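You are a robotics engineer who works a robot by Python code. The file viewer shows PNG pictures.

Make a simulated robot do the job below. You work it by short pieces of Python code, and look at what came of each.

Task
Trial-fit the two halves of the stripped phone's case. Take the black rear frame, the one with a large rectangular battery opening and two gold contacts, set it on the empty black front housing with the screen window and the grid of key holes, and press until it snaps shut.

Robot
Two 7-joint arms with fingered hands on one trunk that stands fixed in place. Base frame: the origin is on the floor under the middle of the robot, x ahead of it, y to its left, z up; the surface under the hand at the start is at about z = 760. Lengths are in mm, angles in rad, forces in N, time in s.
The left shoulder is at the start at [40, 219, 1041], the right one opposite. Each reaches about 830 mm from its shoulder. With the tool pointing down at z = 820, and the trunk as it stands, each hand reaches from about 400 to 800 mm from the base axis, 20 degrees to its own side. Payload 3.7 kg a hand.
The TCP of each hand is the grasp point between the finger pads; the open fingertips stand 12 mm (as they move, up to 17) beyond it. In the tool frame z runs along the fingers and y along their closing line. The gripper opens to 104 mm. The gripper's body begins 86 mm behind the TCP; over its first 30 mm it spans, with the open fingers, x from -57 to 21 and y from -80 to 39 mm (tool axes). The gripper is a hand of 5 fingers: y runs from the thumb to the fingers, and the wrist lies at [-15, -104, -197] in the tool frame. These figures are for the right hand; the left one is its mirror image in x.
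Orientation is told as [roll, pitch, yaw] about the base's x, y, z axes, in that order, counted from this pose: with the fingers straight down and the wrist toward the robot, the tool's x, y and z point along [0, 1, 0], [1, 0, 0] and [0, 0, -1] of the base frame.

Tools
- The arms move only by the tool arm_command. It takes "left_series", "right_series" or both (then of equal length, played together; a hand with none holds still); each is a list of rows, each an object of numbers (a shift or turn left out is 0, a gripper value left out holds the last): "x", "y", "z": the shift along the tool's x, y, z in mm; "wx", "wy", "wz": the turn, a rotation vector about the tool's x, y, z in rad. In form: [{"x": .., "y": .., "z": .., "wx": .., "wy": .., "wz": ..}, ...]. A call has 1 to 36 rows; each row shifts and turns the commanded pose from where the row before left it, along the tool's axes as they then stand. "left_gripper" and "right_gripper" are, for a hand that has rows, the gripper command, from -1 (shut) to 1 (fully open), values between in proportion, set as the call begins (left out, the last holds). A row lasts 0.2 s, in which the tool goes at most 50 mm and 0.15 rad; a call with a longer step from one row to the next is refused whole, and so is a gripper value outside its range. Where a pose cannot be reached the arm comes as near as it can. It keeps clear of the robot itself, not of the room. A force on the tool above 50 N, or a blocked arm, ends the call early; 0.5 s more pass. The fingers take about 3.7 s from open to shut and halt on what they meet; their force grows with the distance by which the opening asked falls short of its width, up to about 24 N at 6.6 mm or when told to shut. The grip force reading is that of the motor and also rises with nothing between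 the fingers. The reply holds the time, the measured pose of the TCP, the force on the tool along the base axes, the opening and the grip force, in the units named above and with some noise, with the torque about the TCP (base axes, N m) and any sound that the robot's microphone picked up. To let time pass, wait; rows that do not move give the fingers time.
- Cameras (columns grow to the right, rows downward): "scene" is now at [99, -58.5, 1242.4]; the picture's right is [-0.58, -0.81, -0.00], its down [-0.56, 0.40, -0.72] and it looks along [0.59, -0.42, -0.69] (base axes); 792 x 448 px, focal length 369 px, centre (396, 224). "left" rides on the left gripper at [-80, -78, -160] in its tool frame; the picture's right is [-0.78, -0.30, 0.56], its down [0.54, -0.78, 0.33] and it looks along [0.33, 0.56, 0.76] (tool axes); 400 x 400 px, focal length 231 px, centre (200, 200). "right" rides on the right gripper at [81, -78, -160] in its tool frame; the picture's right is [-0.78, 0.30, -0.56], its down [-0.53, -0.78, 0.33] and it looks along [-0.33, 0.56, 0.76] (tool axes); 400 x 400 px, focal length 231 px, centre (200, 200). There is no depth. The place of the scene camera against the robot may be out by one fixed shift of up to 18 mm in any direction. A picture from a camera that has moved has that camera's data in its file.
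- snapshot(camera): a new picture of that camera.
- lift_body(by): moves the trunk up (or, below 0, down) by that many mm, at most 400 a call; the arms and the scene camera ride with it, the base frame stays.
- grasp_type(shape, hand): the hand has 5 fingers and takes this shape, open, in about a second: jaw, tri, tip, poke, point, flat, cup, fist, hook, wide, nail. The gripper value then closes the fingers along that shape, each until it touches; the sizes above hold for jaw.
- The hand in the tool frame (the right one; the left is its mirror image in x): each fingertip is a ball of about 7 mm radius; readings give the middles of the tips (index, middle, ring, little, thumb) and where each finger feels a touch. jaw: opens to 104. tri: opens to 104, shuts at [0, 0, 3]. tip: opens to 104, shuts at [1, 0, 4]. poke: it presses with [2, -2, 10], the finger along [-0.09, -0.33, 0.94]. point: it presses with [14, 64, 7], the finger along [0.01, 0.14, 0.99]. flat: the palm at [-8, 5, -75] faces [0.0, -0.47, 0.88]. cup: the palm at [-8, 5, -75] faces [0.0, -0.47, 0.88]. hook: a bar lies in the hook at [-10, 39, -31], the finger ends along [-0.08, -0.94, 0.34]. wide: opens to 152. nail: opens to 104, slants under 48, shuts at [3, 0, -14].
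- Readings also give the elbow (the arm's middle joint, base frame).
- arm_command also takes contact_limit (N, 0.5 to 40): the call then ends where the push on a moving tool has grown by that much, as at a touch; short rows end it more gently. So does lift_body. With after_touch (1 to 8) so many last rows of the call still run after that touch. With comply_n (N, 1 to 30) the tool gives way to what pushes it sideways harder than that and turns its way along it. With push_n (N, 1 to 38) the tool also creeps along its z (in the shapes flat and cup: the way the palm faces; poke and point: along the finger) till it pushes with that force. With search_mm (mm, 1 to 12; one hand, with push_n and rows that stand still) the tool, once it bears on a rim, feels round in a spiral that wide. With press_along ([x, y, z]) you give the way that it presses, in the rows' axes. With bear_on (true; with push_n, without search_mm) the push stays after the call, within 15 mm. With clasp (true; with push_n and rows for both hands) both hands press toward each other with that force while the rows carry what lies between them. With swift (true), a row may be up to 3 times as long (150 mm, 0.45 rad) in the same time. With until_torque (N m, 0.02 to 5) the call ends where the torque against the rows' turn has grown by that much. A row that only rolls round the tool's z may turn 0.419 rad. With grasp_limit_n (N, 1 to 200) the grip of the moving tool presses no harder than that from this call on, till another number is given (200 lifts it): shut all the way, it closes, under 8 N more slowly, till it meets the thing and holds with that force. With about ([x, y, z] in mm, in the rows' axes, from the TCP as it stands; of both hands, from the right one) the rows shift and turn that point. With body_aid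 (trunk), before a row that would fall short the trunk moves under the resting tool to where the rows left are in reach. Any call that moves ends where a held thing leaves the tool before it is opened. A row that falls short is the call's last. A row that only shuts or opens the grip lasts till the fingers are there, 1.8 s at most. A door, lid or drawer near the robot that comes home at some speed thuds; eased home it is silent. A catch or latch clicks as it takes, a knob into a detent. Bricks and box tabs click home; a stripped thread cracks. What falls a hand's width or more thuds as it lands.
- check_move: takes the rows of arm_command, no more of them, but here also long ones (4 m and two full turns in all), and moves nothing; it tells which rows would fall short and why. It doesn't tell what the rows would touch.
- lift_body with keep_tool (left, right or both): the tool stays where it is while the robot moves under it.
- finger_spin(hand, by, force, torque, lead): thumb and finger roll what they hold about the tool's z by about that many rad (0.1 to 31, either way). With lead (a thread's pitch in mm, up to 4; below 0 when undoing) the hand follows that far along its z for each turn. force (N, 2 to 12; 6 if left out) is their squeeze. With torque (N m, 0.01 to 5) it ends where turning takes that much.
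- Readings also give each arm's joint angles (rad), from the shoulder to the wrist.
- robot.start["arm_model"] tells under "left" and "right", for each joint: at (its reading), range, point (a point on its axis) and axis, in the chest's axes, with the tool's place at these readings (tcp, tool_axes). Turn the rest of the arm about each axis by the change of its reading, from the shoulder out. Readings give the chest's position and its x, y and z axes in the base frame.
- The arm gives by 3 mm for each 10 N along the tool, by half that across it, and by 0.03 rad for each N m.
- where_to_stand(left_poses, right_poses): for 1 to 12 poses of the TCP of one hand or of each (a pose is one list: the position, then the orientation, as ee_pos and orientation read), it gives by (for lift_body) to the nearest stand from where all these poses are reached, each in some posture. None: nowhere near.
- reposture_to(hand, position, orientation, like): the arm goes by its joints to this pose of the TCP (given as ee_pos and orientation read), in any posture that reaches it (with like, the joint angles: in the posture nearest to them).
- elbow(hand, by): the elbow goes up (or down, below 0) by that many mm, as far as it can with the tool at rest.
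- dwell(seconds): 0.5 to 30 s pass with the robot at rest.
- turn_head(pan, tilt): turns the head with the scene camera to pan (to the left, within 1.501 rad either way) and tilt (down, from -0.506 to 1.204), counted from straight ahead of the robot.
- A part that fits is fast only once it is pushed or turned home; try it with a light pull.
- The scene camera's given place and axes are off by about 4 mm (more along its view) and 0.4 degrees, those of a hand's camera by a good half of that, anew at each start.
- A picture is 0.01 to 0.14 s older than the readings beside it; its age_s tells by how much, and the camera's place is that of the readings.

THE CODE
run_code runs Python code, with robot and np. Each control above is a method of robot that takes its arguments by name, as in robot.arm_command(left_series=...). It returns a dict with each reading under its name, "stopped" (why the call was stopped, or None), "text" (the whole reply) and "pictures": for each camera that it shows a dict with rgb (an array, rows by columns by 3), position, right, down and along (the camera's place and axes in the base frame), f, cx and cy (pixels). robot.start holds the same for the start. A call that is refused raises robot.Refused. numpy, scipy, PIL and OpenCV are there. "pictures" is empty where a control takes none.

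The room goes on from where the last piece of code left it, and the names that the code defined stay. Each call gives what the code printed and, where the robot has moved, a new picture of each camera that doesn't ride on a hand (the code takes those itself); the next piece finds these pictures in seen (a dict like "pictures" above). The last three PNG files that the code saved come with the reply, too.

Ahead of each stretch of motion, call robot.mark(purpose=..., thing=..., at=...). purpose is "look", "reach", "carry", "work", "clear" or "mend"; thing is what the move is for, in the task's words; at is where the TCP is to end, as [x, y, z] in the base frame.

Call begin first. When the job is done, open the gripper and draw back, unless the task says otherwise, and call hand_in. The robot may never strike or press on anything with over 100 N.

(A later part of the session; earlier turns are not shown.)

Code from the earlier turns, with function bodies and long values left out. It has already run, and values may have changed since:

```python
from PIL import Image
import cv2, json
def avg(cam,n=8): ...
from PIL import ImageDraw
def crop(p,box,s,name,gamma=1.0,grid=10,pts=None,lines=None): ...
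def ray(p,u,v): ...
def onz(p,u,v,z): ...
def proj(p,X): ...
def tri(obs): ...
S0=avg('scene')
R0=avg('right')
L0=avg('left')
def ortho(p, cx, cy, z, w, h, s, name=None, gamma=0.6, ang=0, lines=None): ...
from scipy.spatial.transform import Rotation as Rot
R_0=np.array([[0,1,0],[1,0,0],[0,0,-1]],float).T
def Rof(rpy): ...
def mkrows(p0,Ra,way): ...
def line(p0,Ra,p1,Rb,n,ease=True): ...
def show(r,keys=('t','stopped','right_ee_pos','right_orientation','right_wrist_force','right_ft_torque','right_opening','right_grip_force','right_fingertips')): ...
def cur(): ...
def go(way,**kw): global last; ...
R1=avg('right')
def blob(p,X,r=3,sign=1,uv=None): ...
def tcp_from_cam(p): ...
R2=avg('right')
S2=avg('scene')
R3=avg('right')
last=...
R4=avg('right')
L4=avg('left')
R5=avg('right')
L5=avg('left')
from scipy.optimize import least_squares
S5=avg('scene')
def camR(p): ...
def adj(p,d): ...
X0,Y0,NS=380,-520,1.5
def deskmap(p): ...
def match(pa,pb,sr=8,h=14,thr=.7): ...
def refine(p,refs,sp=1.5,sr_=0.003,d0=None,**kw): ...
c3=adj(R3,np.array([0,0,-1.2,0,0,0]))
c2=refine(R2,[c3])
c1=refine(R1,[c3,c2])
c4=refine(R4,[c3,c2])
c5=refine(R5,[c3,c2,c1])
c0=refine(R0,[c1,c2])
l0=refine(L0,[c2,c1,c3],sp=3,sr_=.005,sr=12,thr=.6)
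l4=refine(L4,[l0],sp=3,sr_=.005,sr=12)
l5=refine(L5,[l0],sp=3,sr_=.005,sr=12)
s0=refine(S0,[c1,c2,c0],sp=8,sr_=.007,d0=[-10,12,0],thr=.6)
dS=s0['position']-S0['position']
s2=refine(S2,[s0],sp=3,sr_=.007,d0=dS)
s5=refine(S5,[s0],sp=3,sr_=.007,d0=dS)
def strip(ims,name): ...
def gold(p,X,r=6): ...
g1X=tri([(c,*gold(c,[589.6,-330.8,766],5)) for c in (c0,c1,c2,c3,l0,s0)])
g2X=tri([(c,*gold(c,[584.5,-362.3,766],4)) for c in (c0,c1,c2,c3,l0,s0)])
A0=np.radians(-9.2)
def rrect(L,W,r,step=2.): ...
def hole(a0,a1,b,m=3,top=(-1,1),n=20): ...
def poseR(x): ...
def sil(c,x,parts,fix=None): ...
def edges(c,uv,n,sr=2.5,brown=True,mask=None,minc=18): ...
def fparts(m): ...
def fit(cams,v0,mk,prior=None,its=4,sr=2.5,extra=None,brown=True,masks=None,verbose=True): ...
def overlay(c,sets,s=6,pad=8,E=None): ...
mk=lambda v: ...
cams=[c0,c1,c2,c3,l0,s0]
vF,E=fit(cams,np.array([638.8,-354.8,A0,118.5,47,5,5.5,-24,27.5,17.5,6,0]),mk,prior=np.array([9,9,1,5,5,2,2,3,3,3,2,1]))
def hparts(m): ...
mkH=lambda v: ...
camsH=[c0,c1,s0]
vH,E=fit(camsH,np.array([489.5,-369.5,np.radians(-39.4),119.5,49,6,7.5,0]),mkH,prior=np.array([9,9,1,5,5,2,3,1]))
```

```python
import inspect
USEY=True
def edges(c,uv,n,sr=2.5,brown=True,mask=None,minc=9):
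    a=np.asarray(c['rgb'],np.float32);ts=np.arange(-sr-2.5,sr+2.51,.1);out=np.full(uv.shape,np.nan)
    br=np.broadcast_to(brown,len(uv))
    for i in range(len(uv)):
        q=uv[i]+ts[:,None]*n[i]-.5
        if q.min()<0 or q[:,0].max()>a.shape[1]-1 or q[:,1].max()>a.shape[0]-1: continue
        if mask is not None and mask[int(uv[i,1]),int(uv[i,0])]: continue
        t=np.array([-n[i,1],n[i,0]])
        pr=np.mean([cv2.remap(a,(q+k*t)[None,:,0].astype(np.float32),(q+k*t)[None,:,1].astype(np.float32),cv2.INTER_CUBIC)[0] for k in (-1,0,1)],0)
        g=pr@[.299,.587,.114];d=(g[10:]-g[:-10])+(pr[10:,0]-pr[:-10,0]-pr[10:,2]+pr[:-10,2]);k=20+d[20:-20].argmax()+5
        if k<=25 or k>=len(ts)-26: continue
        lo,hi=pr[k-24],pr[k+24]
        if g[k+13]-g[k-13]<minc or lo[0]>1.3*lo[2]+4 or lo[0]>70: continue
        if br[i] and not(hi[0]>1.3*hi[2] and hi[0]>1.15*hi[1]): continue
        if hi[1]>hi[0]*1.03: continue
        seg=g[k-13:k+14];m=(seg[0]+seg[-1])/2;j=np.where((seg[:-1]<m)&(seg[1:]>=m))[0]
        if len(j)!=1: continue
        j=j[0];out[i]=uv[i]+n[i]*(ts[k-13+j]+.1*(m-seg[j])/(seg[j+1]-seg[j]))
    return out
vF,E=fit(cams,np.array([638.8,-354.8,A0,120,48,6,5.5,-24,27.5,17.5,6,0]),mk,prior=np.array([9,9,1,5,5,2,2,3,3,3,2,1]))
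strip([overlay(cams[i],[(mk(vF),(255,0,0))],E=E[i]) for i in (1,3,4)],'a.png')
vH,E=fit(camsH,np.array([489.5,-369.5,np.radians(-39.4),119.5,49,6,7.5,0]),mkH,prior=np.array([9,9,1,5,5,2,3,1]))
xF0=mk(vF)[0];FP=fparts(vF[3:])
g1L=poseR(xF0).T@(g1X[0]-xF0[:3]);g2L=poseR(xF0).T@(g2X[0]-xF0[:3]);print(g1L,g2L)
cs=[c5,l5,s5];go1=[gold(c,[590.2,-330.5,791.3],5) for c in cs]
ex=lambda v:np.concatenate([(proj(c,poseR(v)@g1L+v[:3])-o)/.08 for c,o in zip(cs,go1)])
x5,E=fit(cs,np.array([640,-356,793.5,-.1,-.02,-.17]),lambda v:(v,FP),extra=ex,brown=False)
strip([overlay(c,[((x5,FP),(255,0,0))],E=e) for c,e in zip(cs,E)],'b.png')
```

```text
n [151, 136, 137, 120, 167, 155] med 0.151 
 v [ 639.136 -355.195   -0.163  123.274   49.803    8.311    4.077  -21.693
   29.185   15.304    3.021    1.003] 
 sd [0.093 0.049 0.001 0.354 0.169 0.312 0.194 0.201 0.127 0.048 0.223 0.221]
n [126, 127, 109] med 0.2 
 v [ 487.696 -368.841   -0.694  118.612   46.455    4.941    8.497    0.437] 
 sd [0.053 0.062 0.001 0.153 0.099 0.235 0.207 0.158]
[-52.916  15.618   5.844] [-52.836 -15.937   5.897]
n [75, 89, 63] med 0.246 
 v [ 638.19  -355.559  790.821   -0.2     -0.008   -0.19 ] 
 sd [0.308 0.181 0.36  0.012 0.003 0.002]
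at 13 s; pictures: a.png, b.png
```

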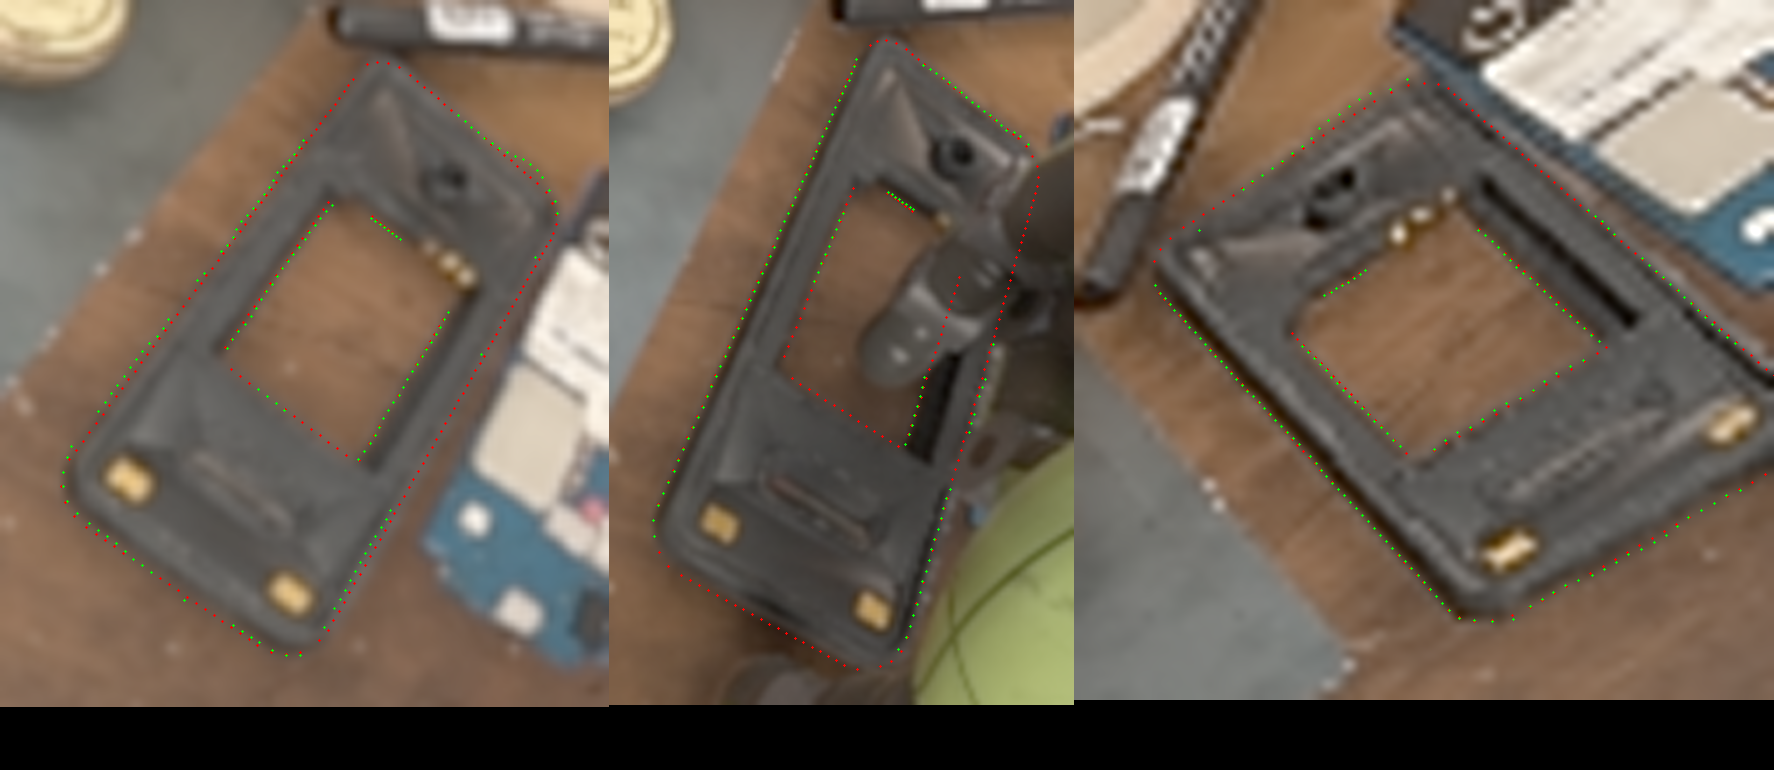

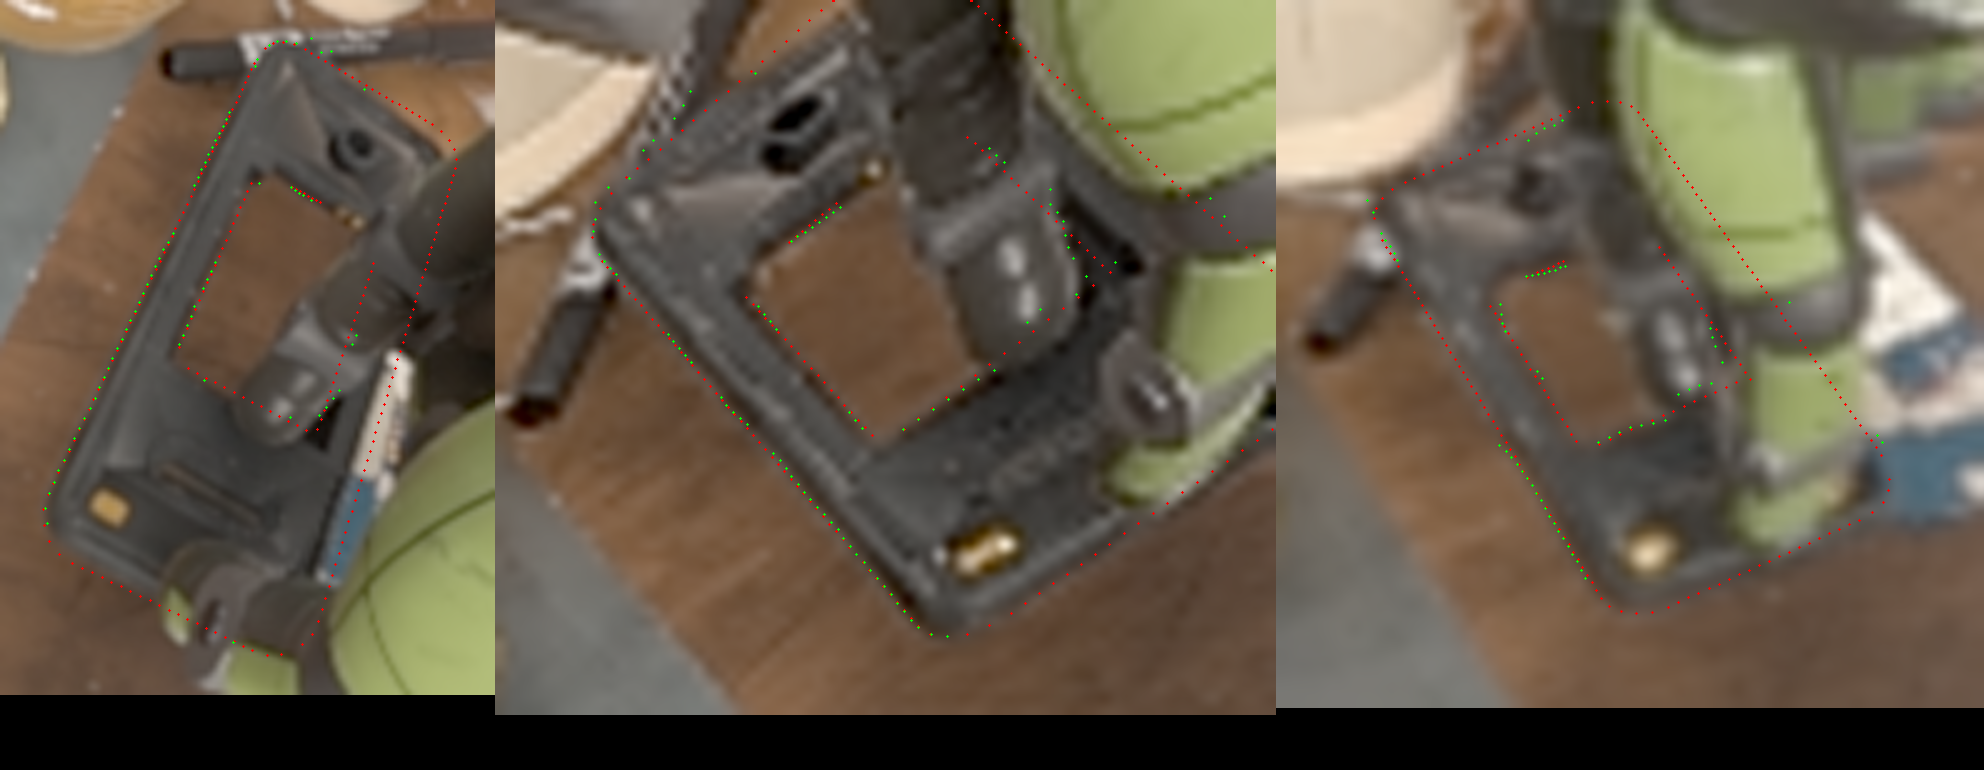

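```python
def local(c,x,z,s=4,W=70,H=140):
    U,V=np.meshgrid((np.arange(W*s)+.5)/s-W/2,(np.arange(H*s)+.5)/s-H/2)
    X=np.stack([-V,-U,0*U+z],-1)@poseR(x).T+x[:3]
    uv=(proj(c,X)-.5).astype(np.float32)
    return cv2.remap(np.asarray(c['rgb'],np.float32),uv[...,0],uv[...,1],cv2.INTER_CUBIC)
def limg(c,x,z,s=7,W=70,H=140,gamma=.55,box=(120,49),gain=1.25):
    im=Image.fromarray((np.clip(np.clip(local(c,x,z,s,W,H)/255,0,1)**gamma*gain,0,1)*255).astype(np.uint8));d=ImageDraw.Draw(im)
    for k in range(-9,10):
        X=(W/2-k*10)*s;Y=(H/2-k*10)*s
        d.line([(X,0),(X,8)],fill=(0,255,255));d.text((X-8,8),str(k*10),fill=(0,255,255));d.line([(0,Y),(8,Y)],fill=(0,255,255));d.text((10,Y-5),str(k*10),fill=(0,255,255))
    if box:
        for a,b in rrect(*box,6)[0]: d.point(((W/2-b)*s,(H/2-a)*s),fill=(255,0,0));d.point(((W/2-b)*s-1,(H/2-a)*s-1),fill=(255,0,0))
    return im
def pmatch(ca,xa,cb,xb,pts,z,h=5,sr=4,s=4,thr=.75):
    f=lambda im:np.sqrt(np.clip(im,0,None)).astype(np.float32)
    A=f(local(ca,xa,z,s,90,160));B=f(local(cb,xb,z,s,90,160));out=[]
    for a,b in pts:
        i,j=int((80-a)*s),int((45-b)*s);H=h*s;S_=sr*s
        c=cv2.matchTemplate(B[i-H-S_:i+H+S_,j-H-S_:j+H+S_],A[i-H:i+H,j-H:j+H],cv2.TM_CCOEFF_NORMED)
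        p,q=np.unravel_index(c.argmax(),c.shape)
        if c.max()<thr or p in(0,2*S_) or q in(0,2*S_): continue
        dp=.5*(c[p-1,q]-c[p+1,q])/(c[p-1,q]-2*c[p,q]+c[p+1,q]);dq=.5*(c[p,q-1]-c[p,q+1])/(c[p,q-1]-2*c[p,q]+c[p,q+1])
        out.append((cb,np.array([a,b,z]),proj(cb,poseR(xb)@[a-(p+dp-S_)/s,b-(q+dq-S_)/s,z]+xb[:3]),c.max()))
    return out
def pfit(jobs,x0,free=range(6),its=3,pr=None):
    x=np.array(x0,float);free=list(free)
    for it in range(its):
        M=sum([pmatch(ca,xa,cb,x,pts,z) for ca,xa,cb,pts,z in jobs],[])
        def f(v):
            y=x.copy();y[free]=v
            o=np.concatenate([(proj(c,poseR(y)@P+y[:3])-uv)/.2 for c,P,uv,_ in M])
            return o if pr is None else np.r_[o,((y-x0)/pr)[free]]
        s=least_squares(f,x[free],loss='soft_l1',x_scale='jac');x[free]=s.x
    print('x',x,'sd',np.sqrt(np.diag(np.linalg.pinv(s.jac.T@s.jac))))
    print('  ',[(tuple(int(t) for t in P[:2]),round(float(q),2),round(float(np.hypot(*e))*.2,2)) for (c,P,uv,q),e in zip(M,s.fun[:2*len(M)].reshape(-1,2))])
    return x
xF0=np.array([638.9,-355.25,760,0,0,-.161])
fp=[(-53,15.8),(-56,21),(-24,17),(-24,-17),(24,15),(27,-3),(43,0),(-41,9),(-41,-10),(50,17)]
x4=pfit([(c3,xF0,c4,fp+[(-53,-15.8)],5.8)],xF0+[-1,.5,0,0,0,0],free=[0,1,5])
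fpl=[(-53,15.8),(-57,22),(-24,17),(22,14),(27,-2),(43,0),(50,17)]
x5=pfit([(c4,x4,c5,fp,5.8),(c3,xF0,c5,fp,5.8),(l4,x4,l5,fpl,5.8),(s0,xF0,s5,fpl,5.8)],[640,-356,787.5,-.05,-.02,-.17])
strip([limg(c4,x4,5.8),limg(c5,x5,5.8),limg(l4,x4,5.8),limg(l5,x5,5.8)],'a.png')
xH0=np.array([489.3,-369.3,760,0,0,-.695])
hp=[(52,18.5),(52,-18.5),(45,18),(45,-18),(18,0),(-1,18),(-1,-18),(-56,19),(-56,-19),(28,8),(6,0)]
xH=pfit([(c1,xH0,c5,hp[:5],2),(c1,xH0,c2,hp[:4],2),(s0,xH0,s5,hp,2)],xH0+[-21.5,49.5,0,0,0,0],free=[0,1,5])
strip([limg(c1,xH0,7.5),limg(c5,xH,7.5),limg(s0,xH0,7.5),limg(s5,xH,7.5)],'b.png')
```

```text
x [ 637.774 -354.655  760.       0.       0.      -0.158] sd [0.085 0.085 0.002]
   [((-53, 15), 0.93, 0.02), ((-56, 21), 0.95, 0.35), ((-24, 17), 0.83, 0.44), ((-24, -17), 0.99, 0.11), ((24, 15), 0.89, 0.38), ((27, -3), 0.8, 0.19), ((43, 0), 0.88, 0.27), ((-41, -10), 0.87, 0.21), ((50, 17), 0.96, 0.15), ((-53, -15), 0.93, 0.08)]
x [ 639.046 -355.518  787.949   -0.045   -0.022   -0.179] sd [0.205 0.182 0.31  0.009 0.003 0.002]
   [((-53, 15), 0.93, 0.13), ((-56, 21), 0.91, 0.42), ((-24, 17), 0.85, 0.57), ((-24, -17), 0.9, 0.81), ((24, 15), 0.93, 0.3), ((27, -3), 0.89, 0.22), ((43, 0), 0.95, 0.51), ((-41, -10), 0.83, 0.32), ((50, 17), 0.96, 0.23), ((-53, 15), 0.98, 0.15), ((-56, 21), 0.91, 0.07), ((-24, 17), 0.86, 0.05), ((-24, -17), 0.91, 0.71), ((24, 15), 0.86, 0.66), ((43, 0), 0.91, 0.34), ((-41, -10), 0.82, 0.24), ((50, 17), 0.94, 0.25), ((-53, 15), 0.89, 0.26), ((-57, 22), 0.92, 0.12), ((22, 14), 0.76, 0.33), ((43, 0), 0.85, 0.35), ((-53, 15), 0.95, 0.14), ((-57, 22), 0.95, 0.31), ((-24, 17), 0.88, 0.37), ((22, 14), 0.83, 0.66), ((43, 0), 0.8, 0.57), ((50, 17), 0.96, 0.43)]
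x [ 467.519 -320.568  760.       0.       0.      -0.704] sd [0.127 0.124 0.003]
   [((52, -18), 0.77, 0.2), ((45, 18), 0.93, 0.29), ((45, 18), 0.88, 0.64), ((52, 18), 0.85, 0.66), ((45, 18), 0.98, 0.49), ((45, -18), 0.96, 0.1), ((18, 0), 0.97, 0.2), ((-1, 18), 0.94, 0.27), ((-1, -18), 0.97, 0.22), ((-56, 19), 0.83, 0.52), ((-56, -19), 0.94, 0.37), ((28, 8), 1.0, 0.21), ((6, 0), 0.99, 0.21)]
at 13 s; pictures: a.png, b.png
```

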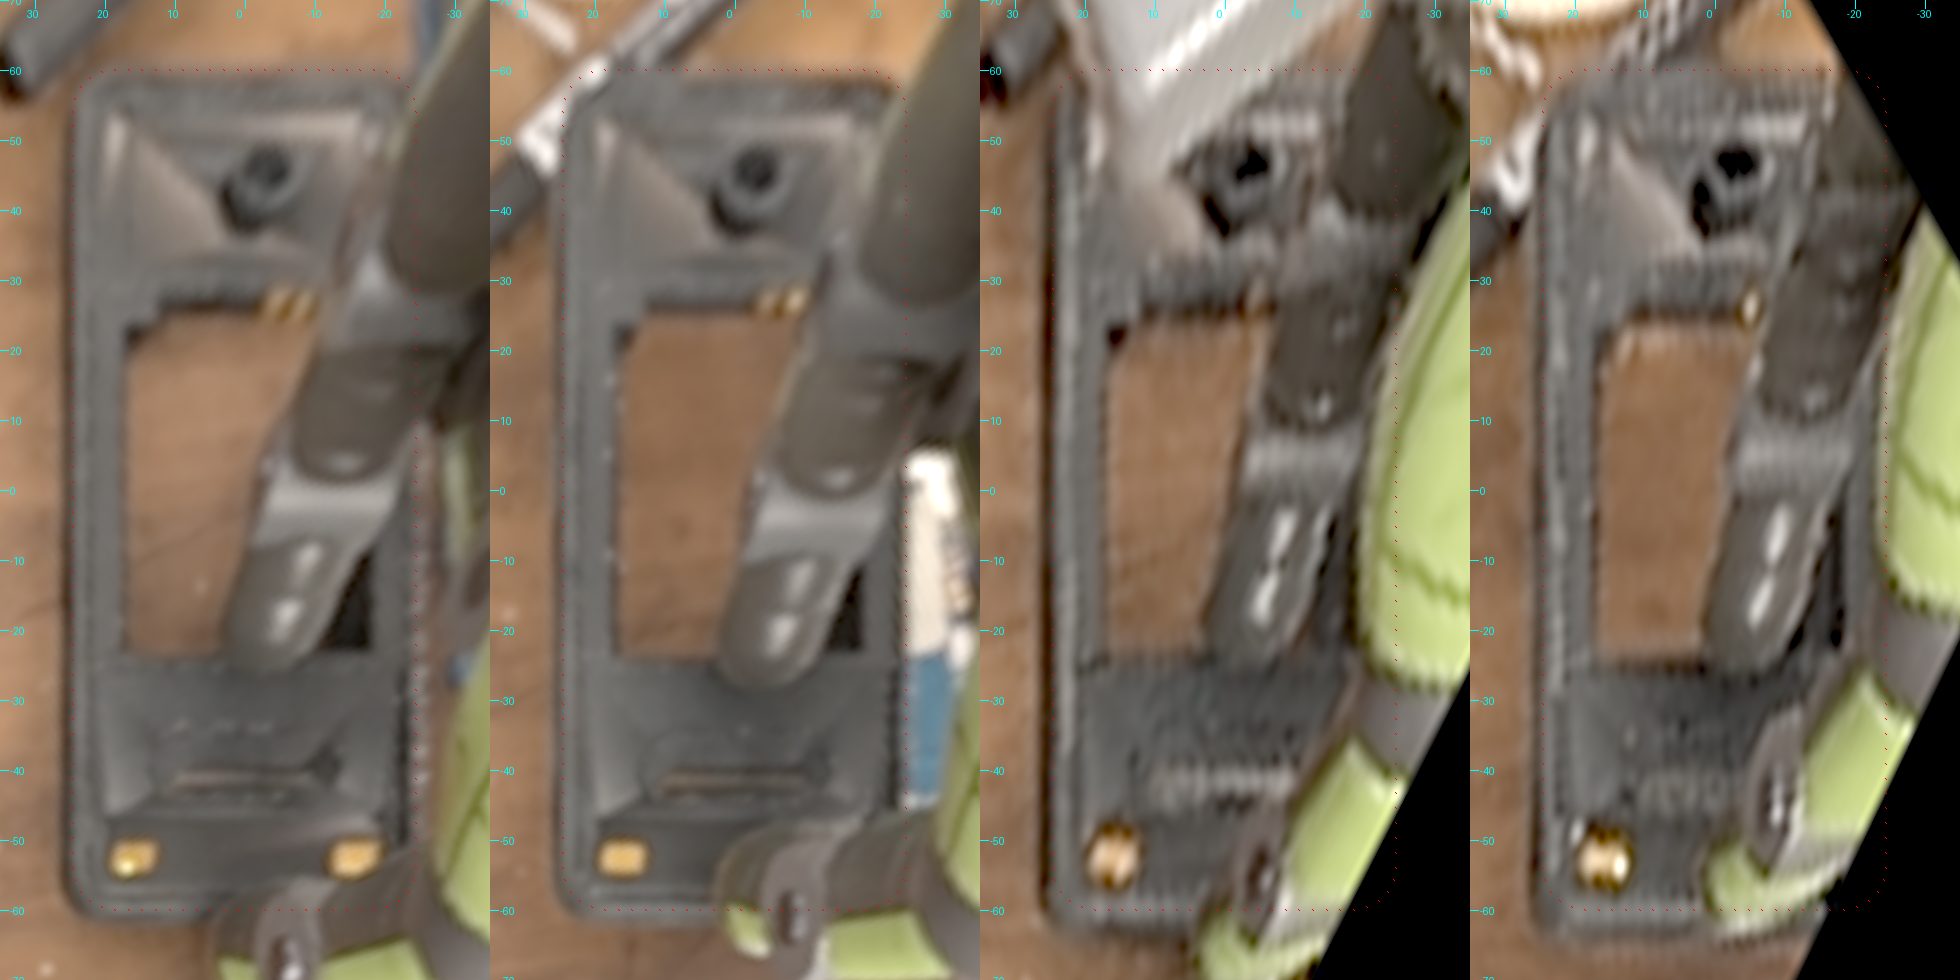

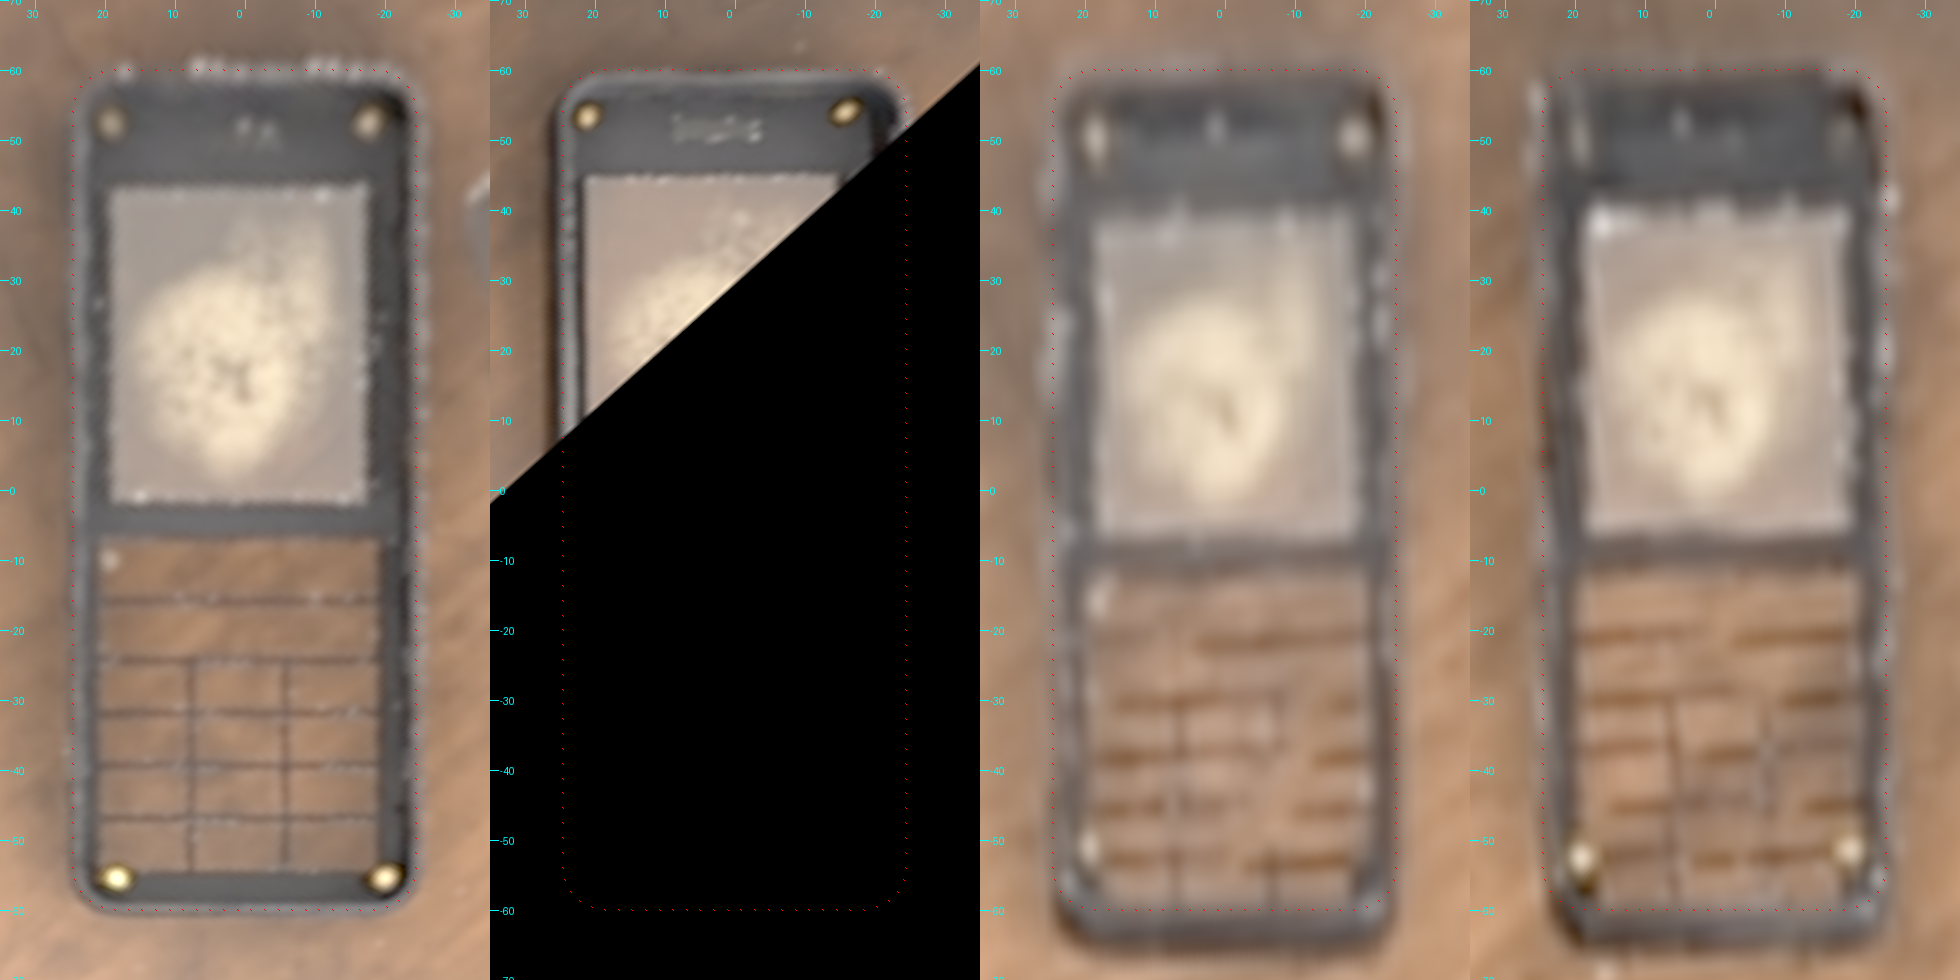

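```python
def target(xfrom,xto,pR=None):
    p,R=cur() if pR is None else pR
    D=poseR(xto)@poseR(xfrom).T
    return D@(p-xfrom[:3])+xto[:3],D@R
xT=np.array([xH[0],xH[1],781,0,0,-.70])
p,R=cur();q,Rq=target(x5,xT);print(q,Rot.from_matrix(Rq@R_0.T).as_euler('xyz'))
way=line(p,R,q,Rq,13)
chk=robot.check_move(right_series=mkrows(p,R,way+[(q-[0,0,16],Rq)]))['text'];print(chk)
assert chk.startswith('every row')
robot.mark(purpose='carry',thing='black rear frame',at=[float(round(v,1)) for v in q-[0,0,13]])
r=go(way)
R6=avg('right');r6=last;S6=avg('scene');L6=avg('left')
crop(R6,(120,140,270,300),6,'a.png',0.6,20)
crop(S6,(360,180,440,275),10,'b.png',0.6)
crop(L6,(320,40,400,200),5,'c.png',0.6)
```

```text
[ 435.633 -296.328  798.46 ] [ 0.045 -0.005 -0.684]
every row is in reach
right fingertips at the last pose, as now bent (base frame): [[448.0, -305.0, 779.0], [425.0, -303.0, 839.0], [414.0, -315.0, 846.0], [406.0, -324.0, 850.0], [420.0, -283.0, 780.0]]
t: 15.6
right_ee_pos: [435.7, -295.1, 799.9]
right_orientation: [0.042, -0.005, -0.684]
right_wrist_force: [0.8, 0.2, -1.0]
right_ft_torque: [-0.04, 0.05, 0.03]
right_opening: 24.7
right_grip_force: 6.7
right_shape: tip
right_fingertips: [[1.3, 16.4, 2.6], [-9.3, -3.2, -58.3], [-24.2, -3.9, -65.6], [-36.1, -5.3, -70.2], [-0.1, -20.2, 1.6]]
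right_touch: [[-5.1, 16.0, 10.1], -, -, -, [-4.6, -20.8, 11.0]]
right_joint angles: [0.524, 0.787, -0.45, 2.239, 0.401, -1.988, 1.272]
right_elbow: [170.8, -438.9, 849.9]
right joints allow a turn about the tool's z of: [1.222, -4.363]
at 16 s; pictures: scene, a.png, b.png, c.png
```

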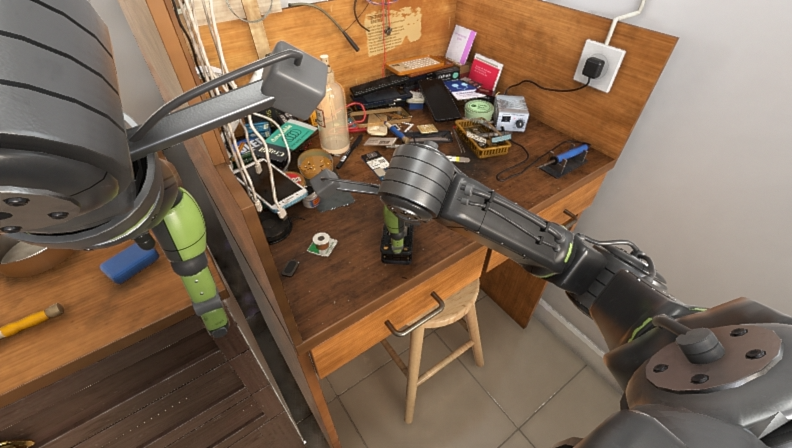

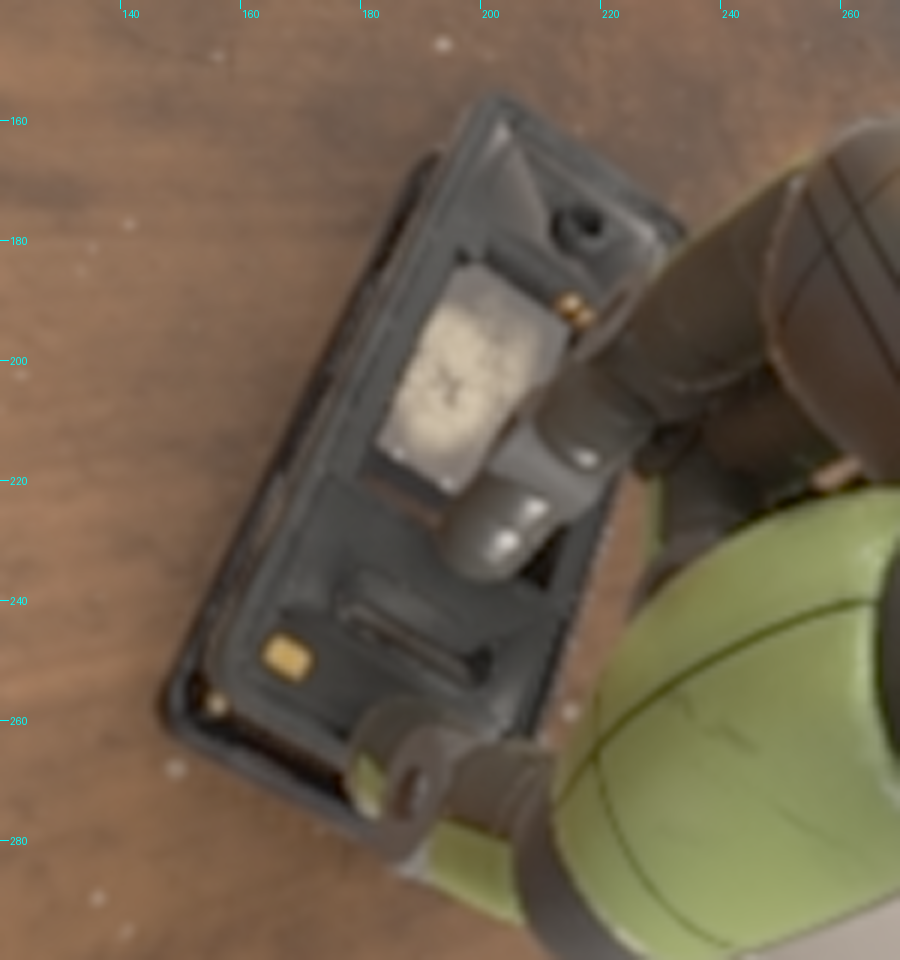

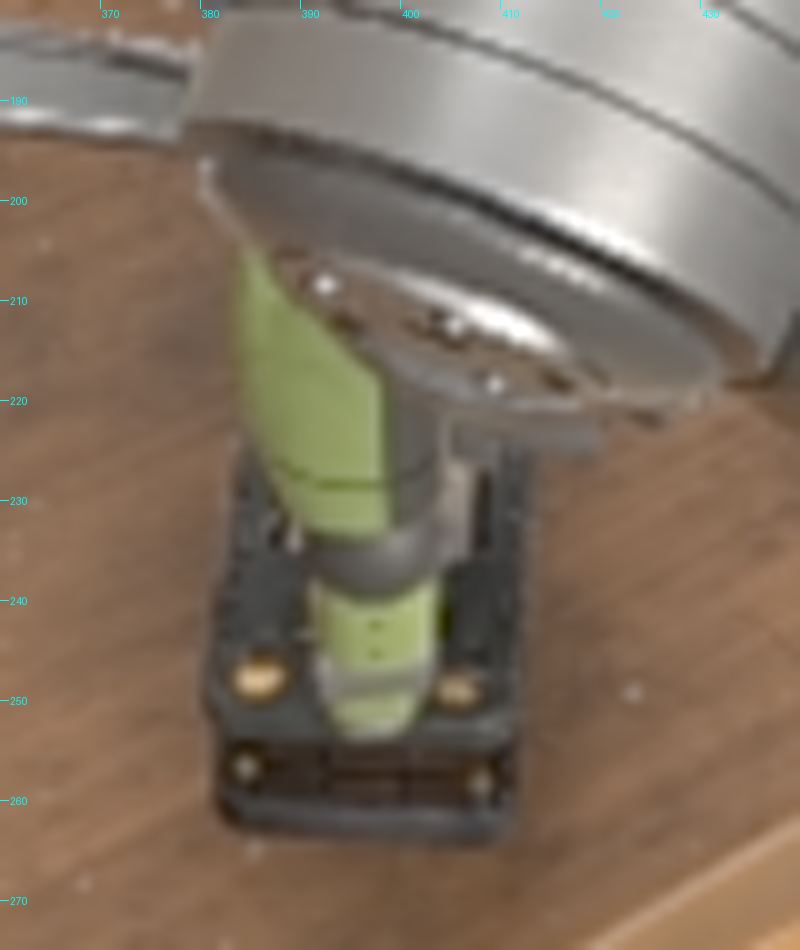

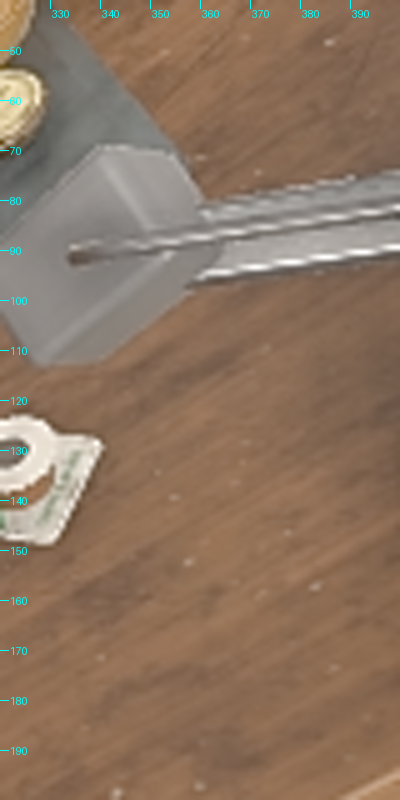

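```python
c6=refine(R6,[c1,c2,c3,c5]);s6=refine(S6,[s0,s5,c1],sp=3,sr_=.007,d0=s5['position']-S5['position'],thr=.6)
def carried(x,ca,cb):
    D=camR(cb)@camR(ca).T
    return np.r_[D@(x[:3]-ca['position'])+cb['position'],Rot.from_matrix(D@poseR(x)).as_euler('xyz')]
x6p=carried(x5,c5,c6);print('carried',x6p)
W=lambda x,P:poseR(x)@np.asarray(P,float)+x[:3]
print('g1 px',gold(c5,W(x5,g1L),5),gold(c6,W(x6p,g1L),5))
print('g1',tri([(c,*gold(c,W(x6p,g1L),5)) for c in (c6,s6)]),W(x6p,g1L))
print('g2 scene',gold(s6,W(x6p,g2L),3),proj(s6,W(x6p,g2L)))
x6=pfit([(c4,x4,c6,fp,5.8),(c3,xF0,c6,fp,5.8),(c5,x5,c6,fp,5.8),(s0,xF0,s6,[(-53,17),(-53,-19)],5.8)],x6p)
xH6=pfit([(c1,xH0,c6,[(18,2),(8,4),(26,6),(12,8),(20,8),(26,0),(4,8)],2),(c1,xH0,c5,hp[:5],2),(s0,xH0,s5,hp,2)],xH,free=[0,1,5])
strip([limg(c6,x6p,5.8),limg(c6,xH6,7),limg(s6,x6p,5.8),limg(s6,xH6,7)],'a.png')
strip([limg(c1,xH0,2),limg(c6,xH6,2),limg(c5,xH6,2),limg(c0,xH0,2)],'b.png')
```

```text
418 [ 3.488 -0.918 -2.056] [0.092 0.314 0.891] med px 0.03466022898150101
655 [1.054 0.369 0.696] [1.591 6.711 0.624] med px 0.04509429885851546
carried [ 468.967 -320.883  781.884   -0.001    0.001   -0.701]
g1 px (np.float64(167.97462611971858), np.float64(249.58377225020186)) (np.float64(167.97955053464628), np.float64(249.5763694108103))
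g1 (array([ 439.047, -274.659,  787.79 ]), [array([-0.04,  0.01]), array([ 0.01, -0.01])]) [ 438.595 -274.825  787.75 ]
g2 scene (np.float64(405.6421701860757), np.float64(249.07628580388877)) [405.926 249.249]
x [ 468.712 -320.441  782.382    0.005    0.011   -0.705] sd [0.122 0.285 0.373 0.009 0.004 0.001]
   [((-53, 15), 0.92, 0.07), ((-56, 21), 0.86, 0.44), ((-24, -17), 0.9, 0.83), ((43, 0), 0.89, 0.3), ((50, 17), 0.98, 0.14), ((-53, 15), 0.97, 0.13), ((-56, 21), 0.87, 0.11), ((-24, -17), 0.91, 0.72), ((43, 0), 0.9, 0.28), ((50, 17), 0.95, 0.15), ((-53, 15), 0.98, 0.08), ((-56, 21), 0.91, 0.11), ((-24, -17), 0.98, 0.1), ((43, 0), 0.94, 0.23), ((50, 17), 0.97, 0.12), ((-53, 17), 0.96, 0.29), ((-53, -19), 0.87, 0.15)]
x [ 467.521 -320.442  760.       0.       0.      -0.702] sd [0.112 0.12  0.003]
   [((18, 2), 0.98, 0.32), ((8, 4), 0.98, 0.53), ((26, 0), 0.98, 0.35), ((52, -18), 0.77, 0.12), ((45, 18), 0.93, 0.48), ((52, 18), 0.85, 0.55), ((45, 18), 0.98, 0.54), ((45, -18), 0.96, 0.19), ((18, 0), 0.98, 0.17), ((-1, 18), 0.95, 0.18), ((-1, -18), 0.97, 0.17), ((-56, 19), 0.83, 0.46), ((-56, -19), 0.94, 0.35), ((28, 8), 1.0, 0.19), ((6, 0), 0.99, 0.18)]
at 16 s; pictures: a.png, b.png
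```

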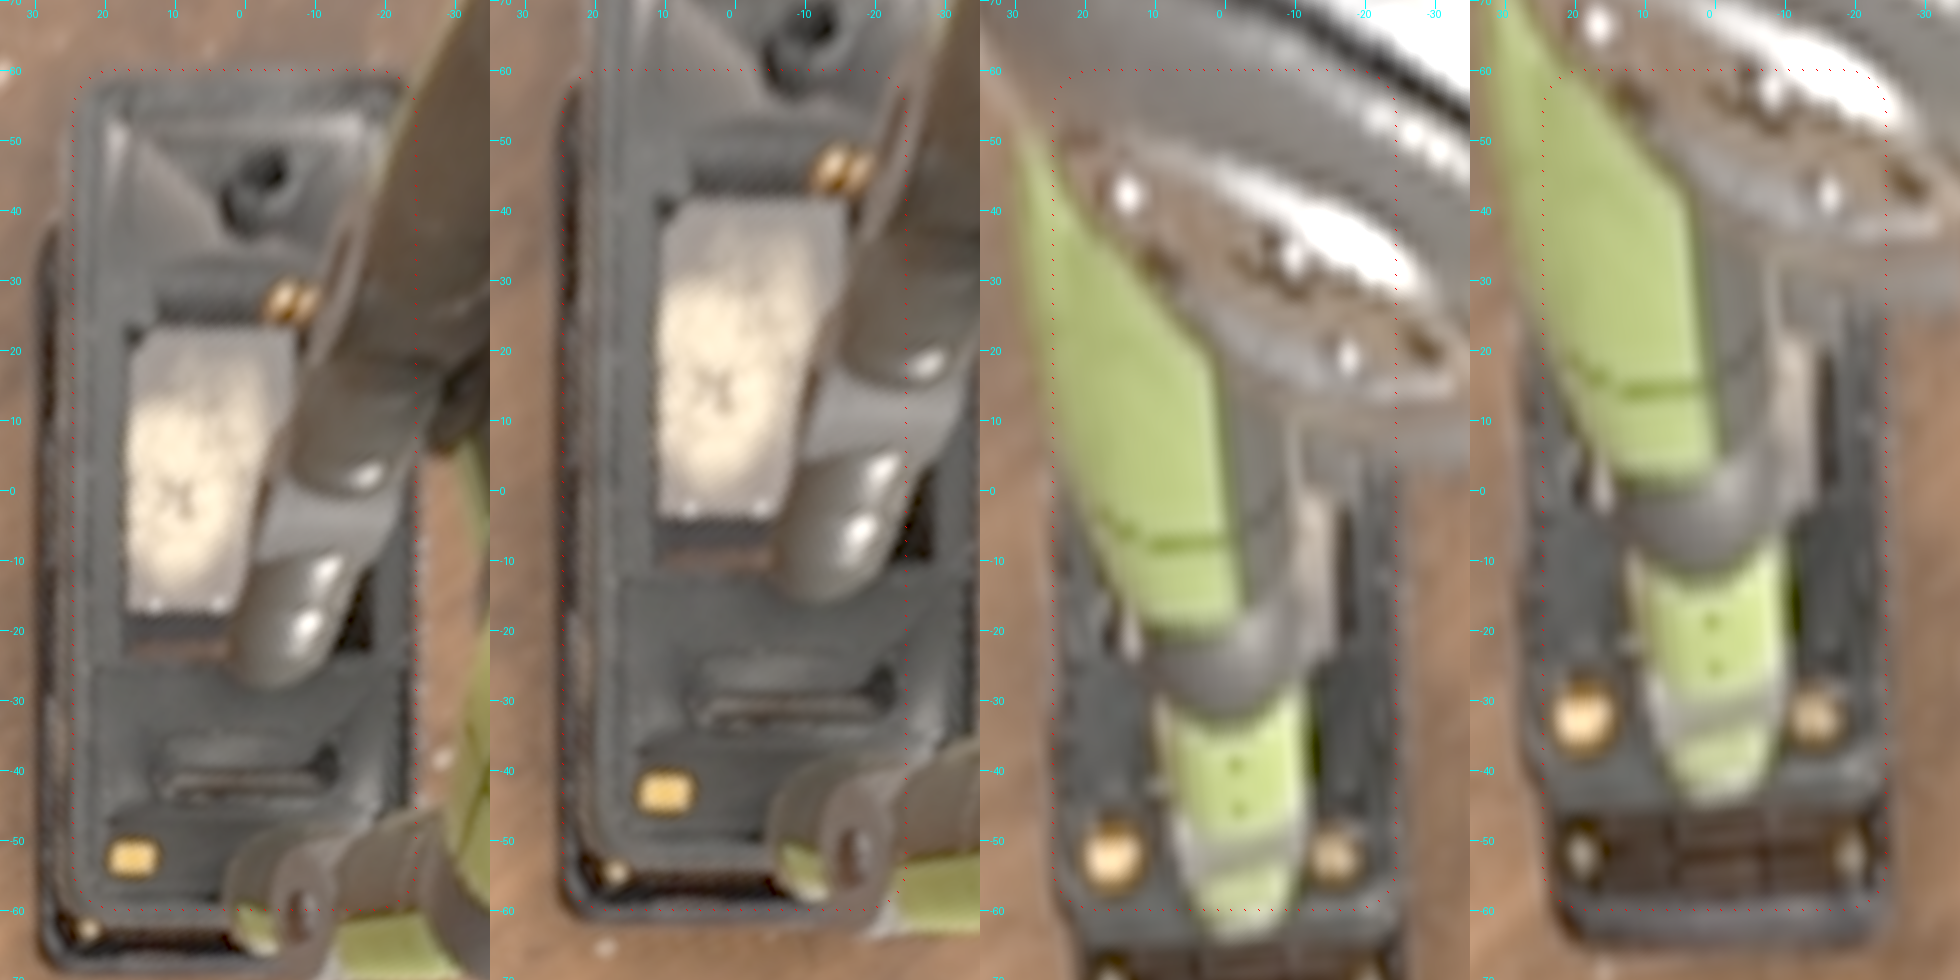

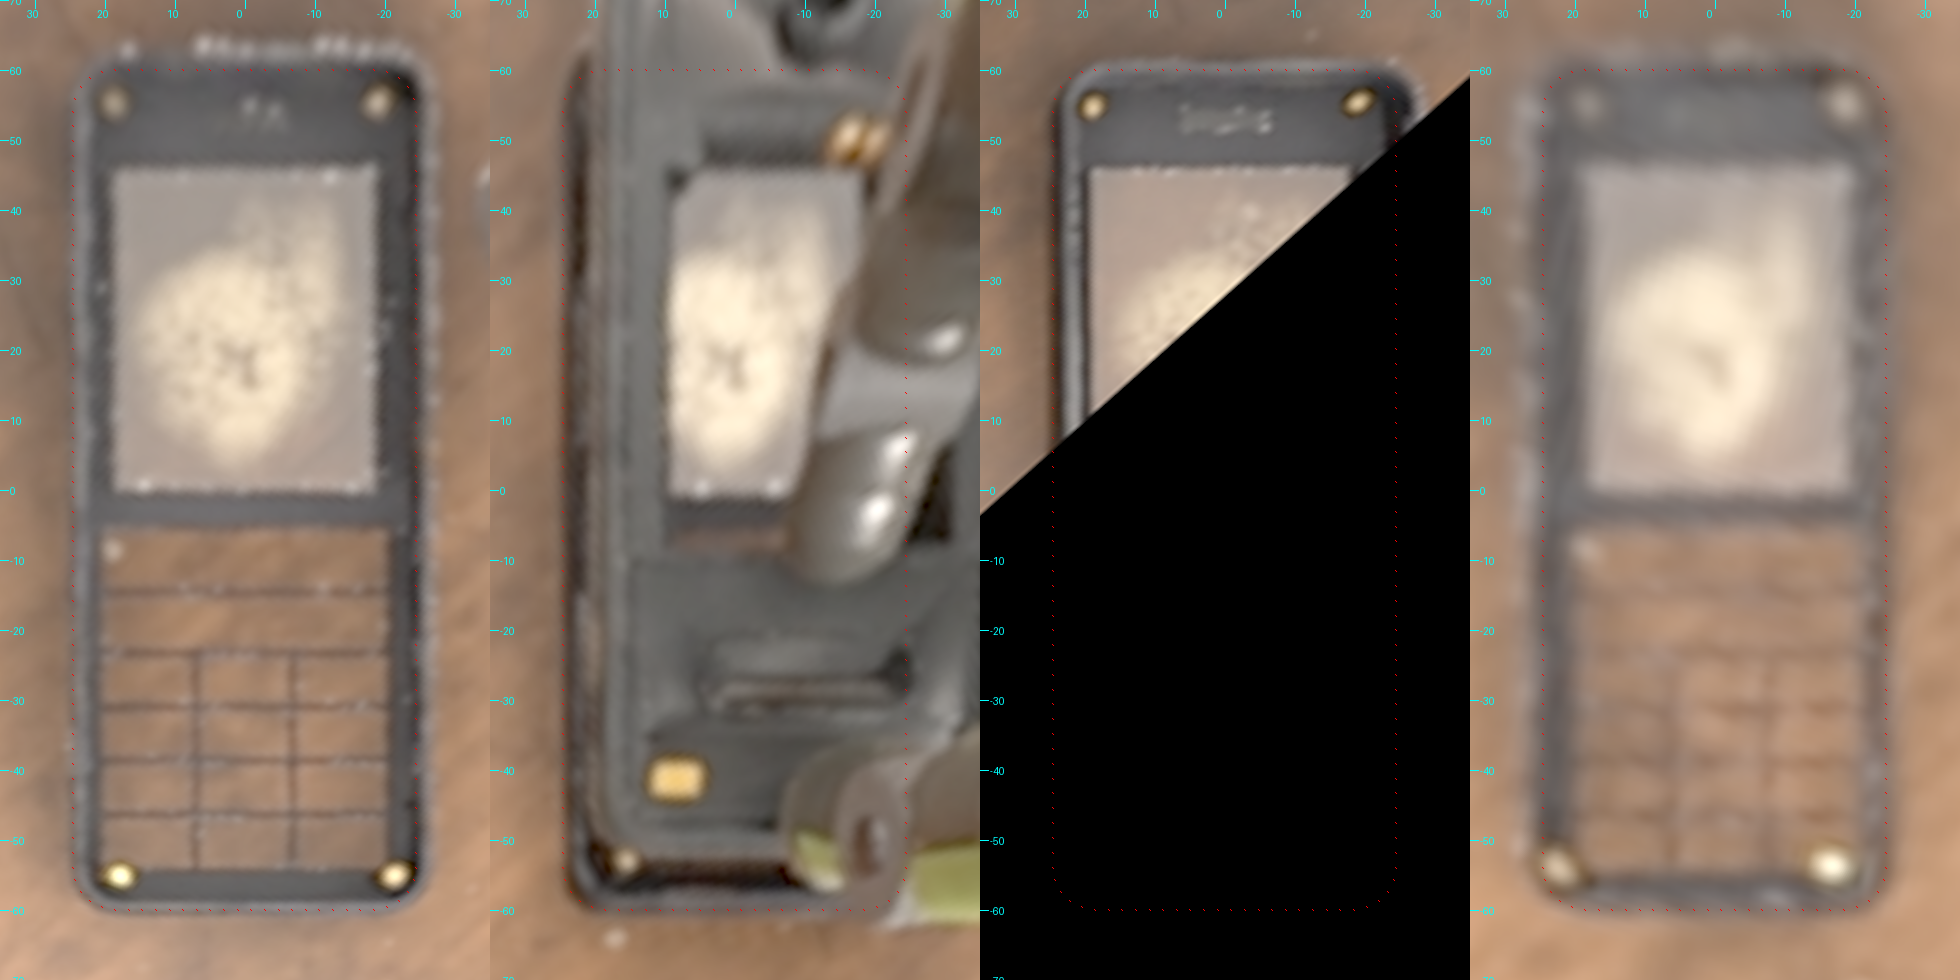

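```python
p,R=cur()
r=go(line(p,R,p+[-1.6,0.25,-11.5],R,4,False),contact_limit=2.5)
def measure(tag=''):
    Rn=avg('right');Sn=avg('scene')
    c=refine(Rn,[c1,c6],d0=c6['position']-R6['position']);s=refine(Sn,[s0,s6],sp=3,sr_=.007,d0=s6['position']-S6['position'],thr=.6)
    x=carried(x5,c5,c);print('carried',x)
    g=tri([(k,*gold(k,W(x,g1L),4)) for k in (c,s)]);print('g1 px',np.round(gold(c,W(x,g1L),5),2),'g1',g,W(x,g1L))
    print('in housing: centre',poseR(xH6).T@(x[:3]-xH6[:3]),'g1 off',poseR(xH6).T@(g[0]-xH6[:3])-g1L,'yaw',x[5]-xH6[5])
    return c,s,x
c7,s7,x7=measure()
strip([limg(c7,x7,5.8),limg(c7,xH6,7),limg(s7,x7,5.8),limg(s7,xH6,7)],'a.png')
crop(c7,(120,140,270,300),6,'b.png',0.55,20)
```

```text
t: 16.8
right_ee_pos: [432.9, -294.3, 787.0]
right_orientation: [0.042, -0.005, -0.684]
right_wrist_force: [-0.4, 0.0, 0.4]
right_ft_torque: [-0.04, 0.04, -0.01]
right_opening: 24.7
right_grip_force: 7.0
right_shape: tip
right_fingertips: [[1.3, 16.4, 2.6], [-9.3, -3.2, -58.3], [-24.2, -3.9, -65.6], [-36.1, -5.3, -70.2], [-0.1, -20.2, 1.6]]
right_touch: [[-4.8, 15.7, 10.0], -, -, -, [-4.9, -21.2, 10.7]]
right_joint angles: [0.485, 0.794, -0.456, 2.241, 0.382, -1.955, 1.283]
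right_elbow: [162.0, -439.0, 844.8]
right joints allow a turn about the tool's z of: [1.222, -4.363]
601 [-0.614  0.372  0.287] [1.12  1.565 0.348] med px 0.030768443775571086
256 [-0.243  0.519 -0.731] [0.517 5.624 0.011] med px 0.01823140669594636
carried [ 466.56  -321.28   770.025   -0.001    0.001   -0.701]
g1 px [167.96 249.52] g1 (array([ 436.752, -275.48 ,  775.205]), [array([ 0.02, -0.01]), array([-0.01,  0.01])]) [ 436.187 -275.227  775.916]
in housing: centre [-0.193 -1.261 10.025] g1 off [ 0.39  -1.149  9.361] yaw 0.0012791103067755216
at 17 s; pictures: scene, a.png, b.png
```

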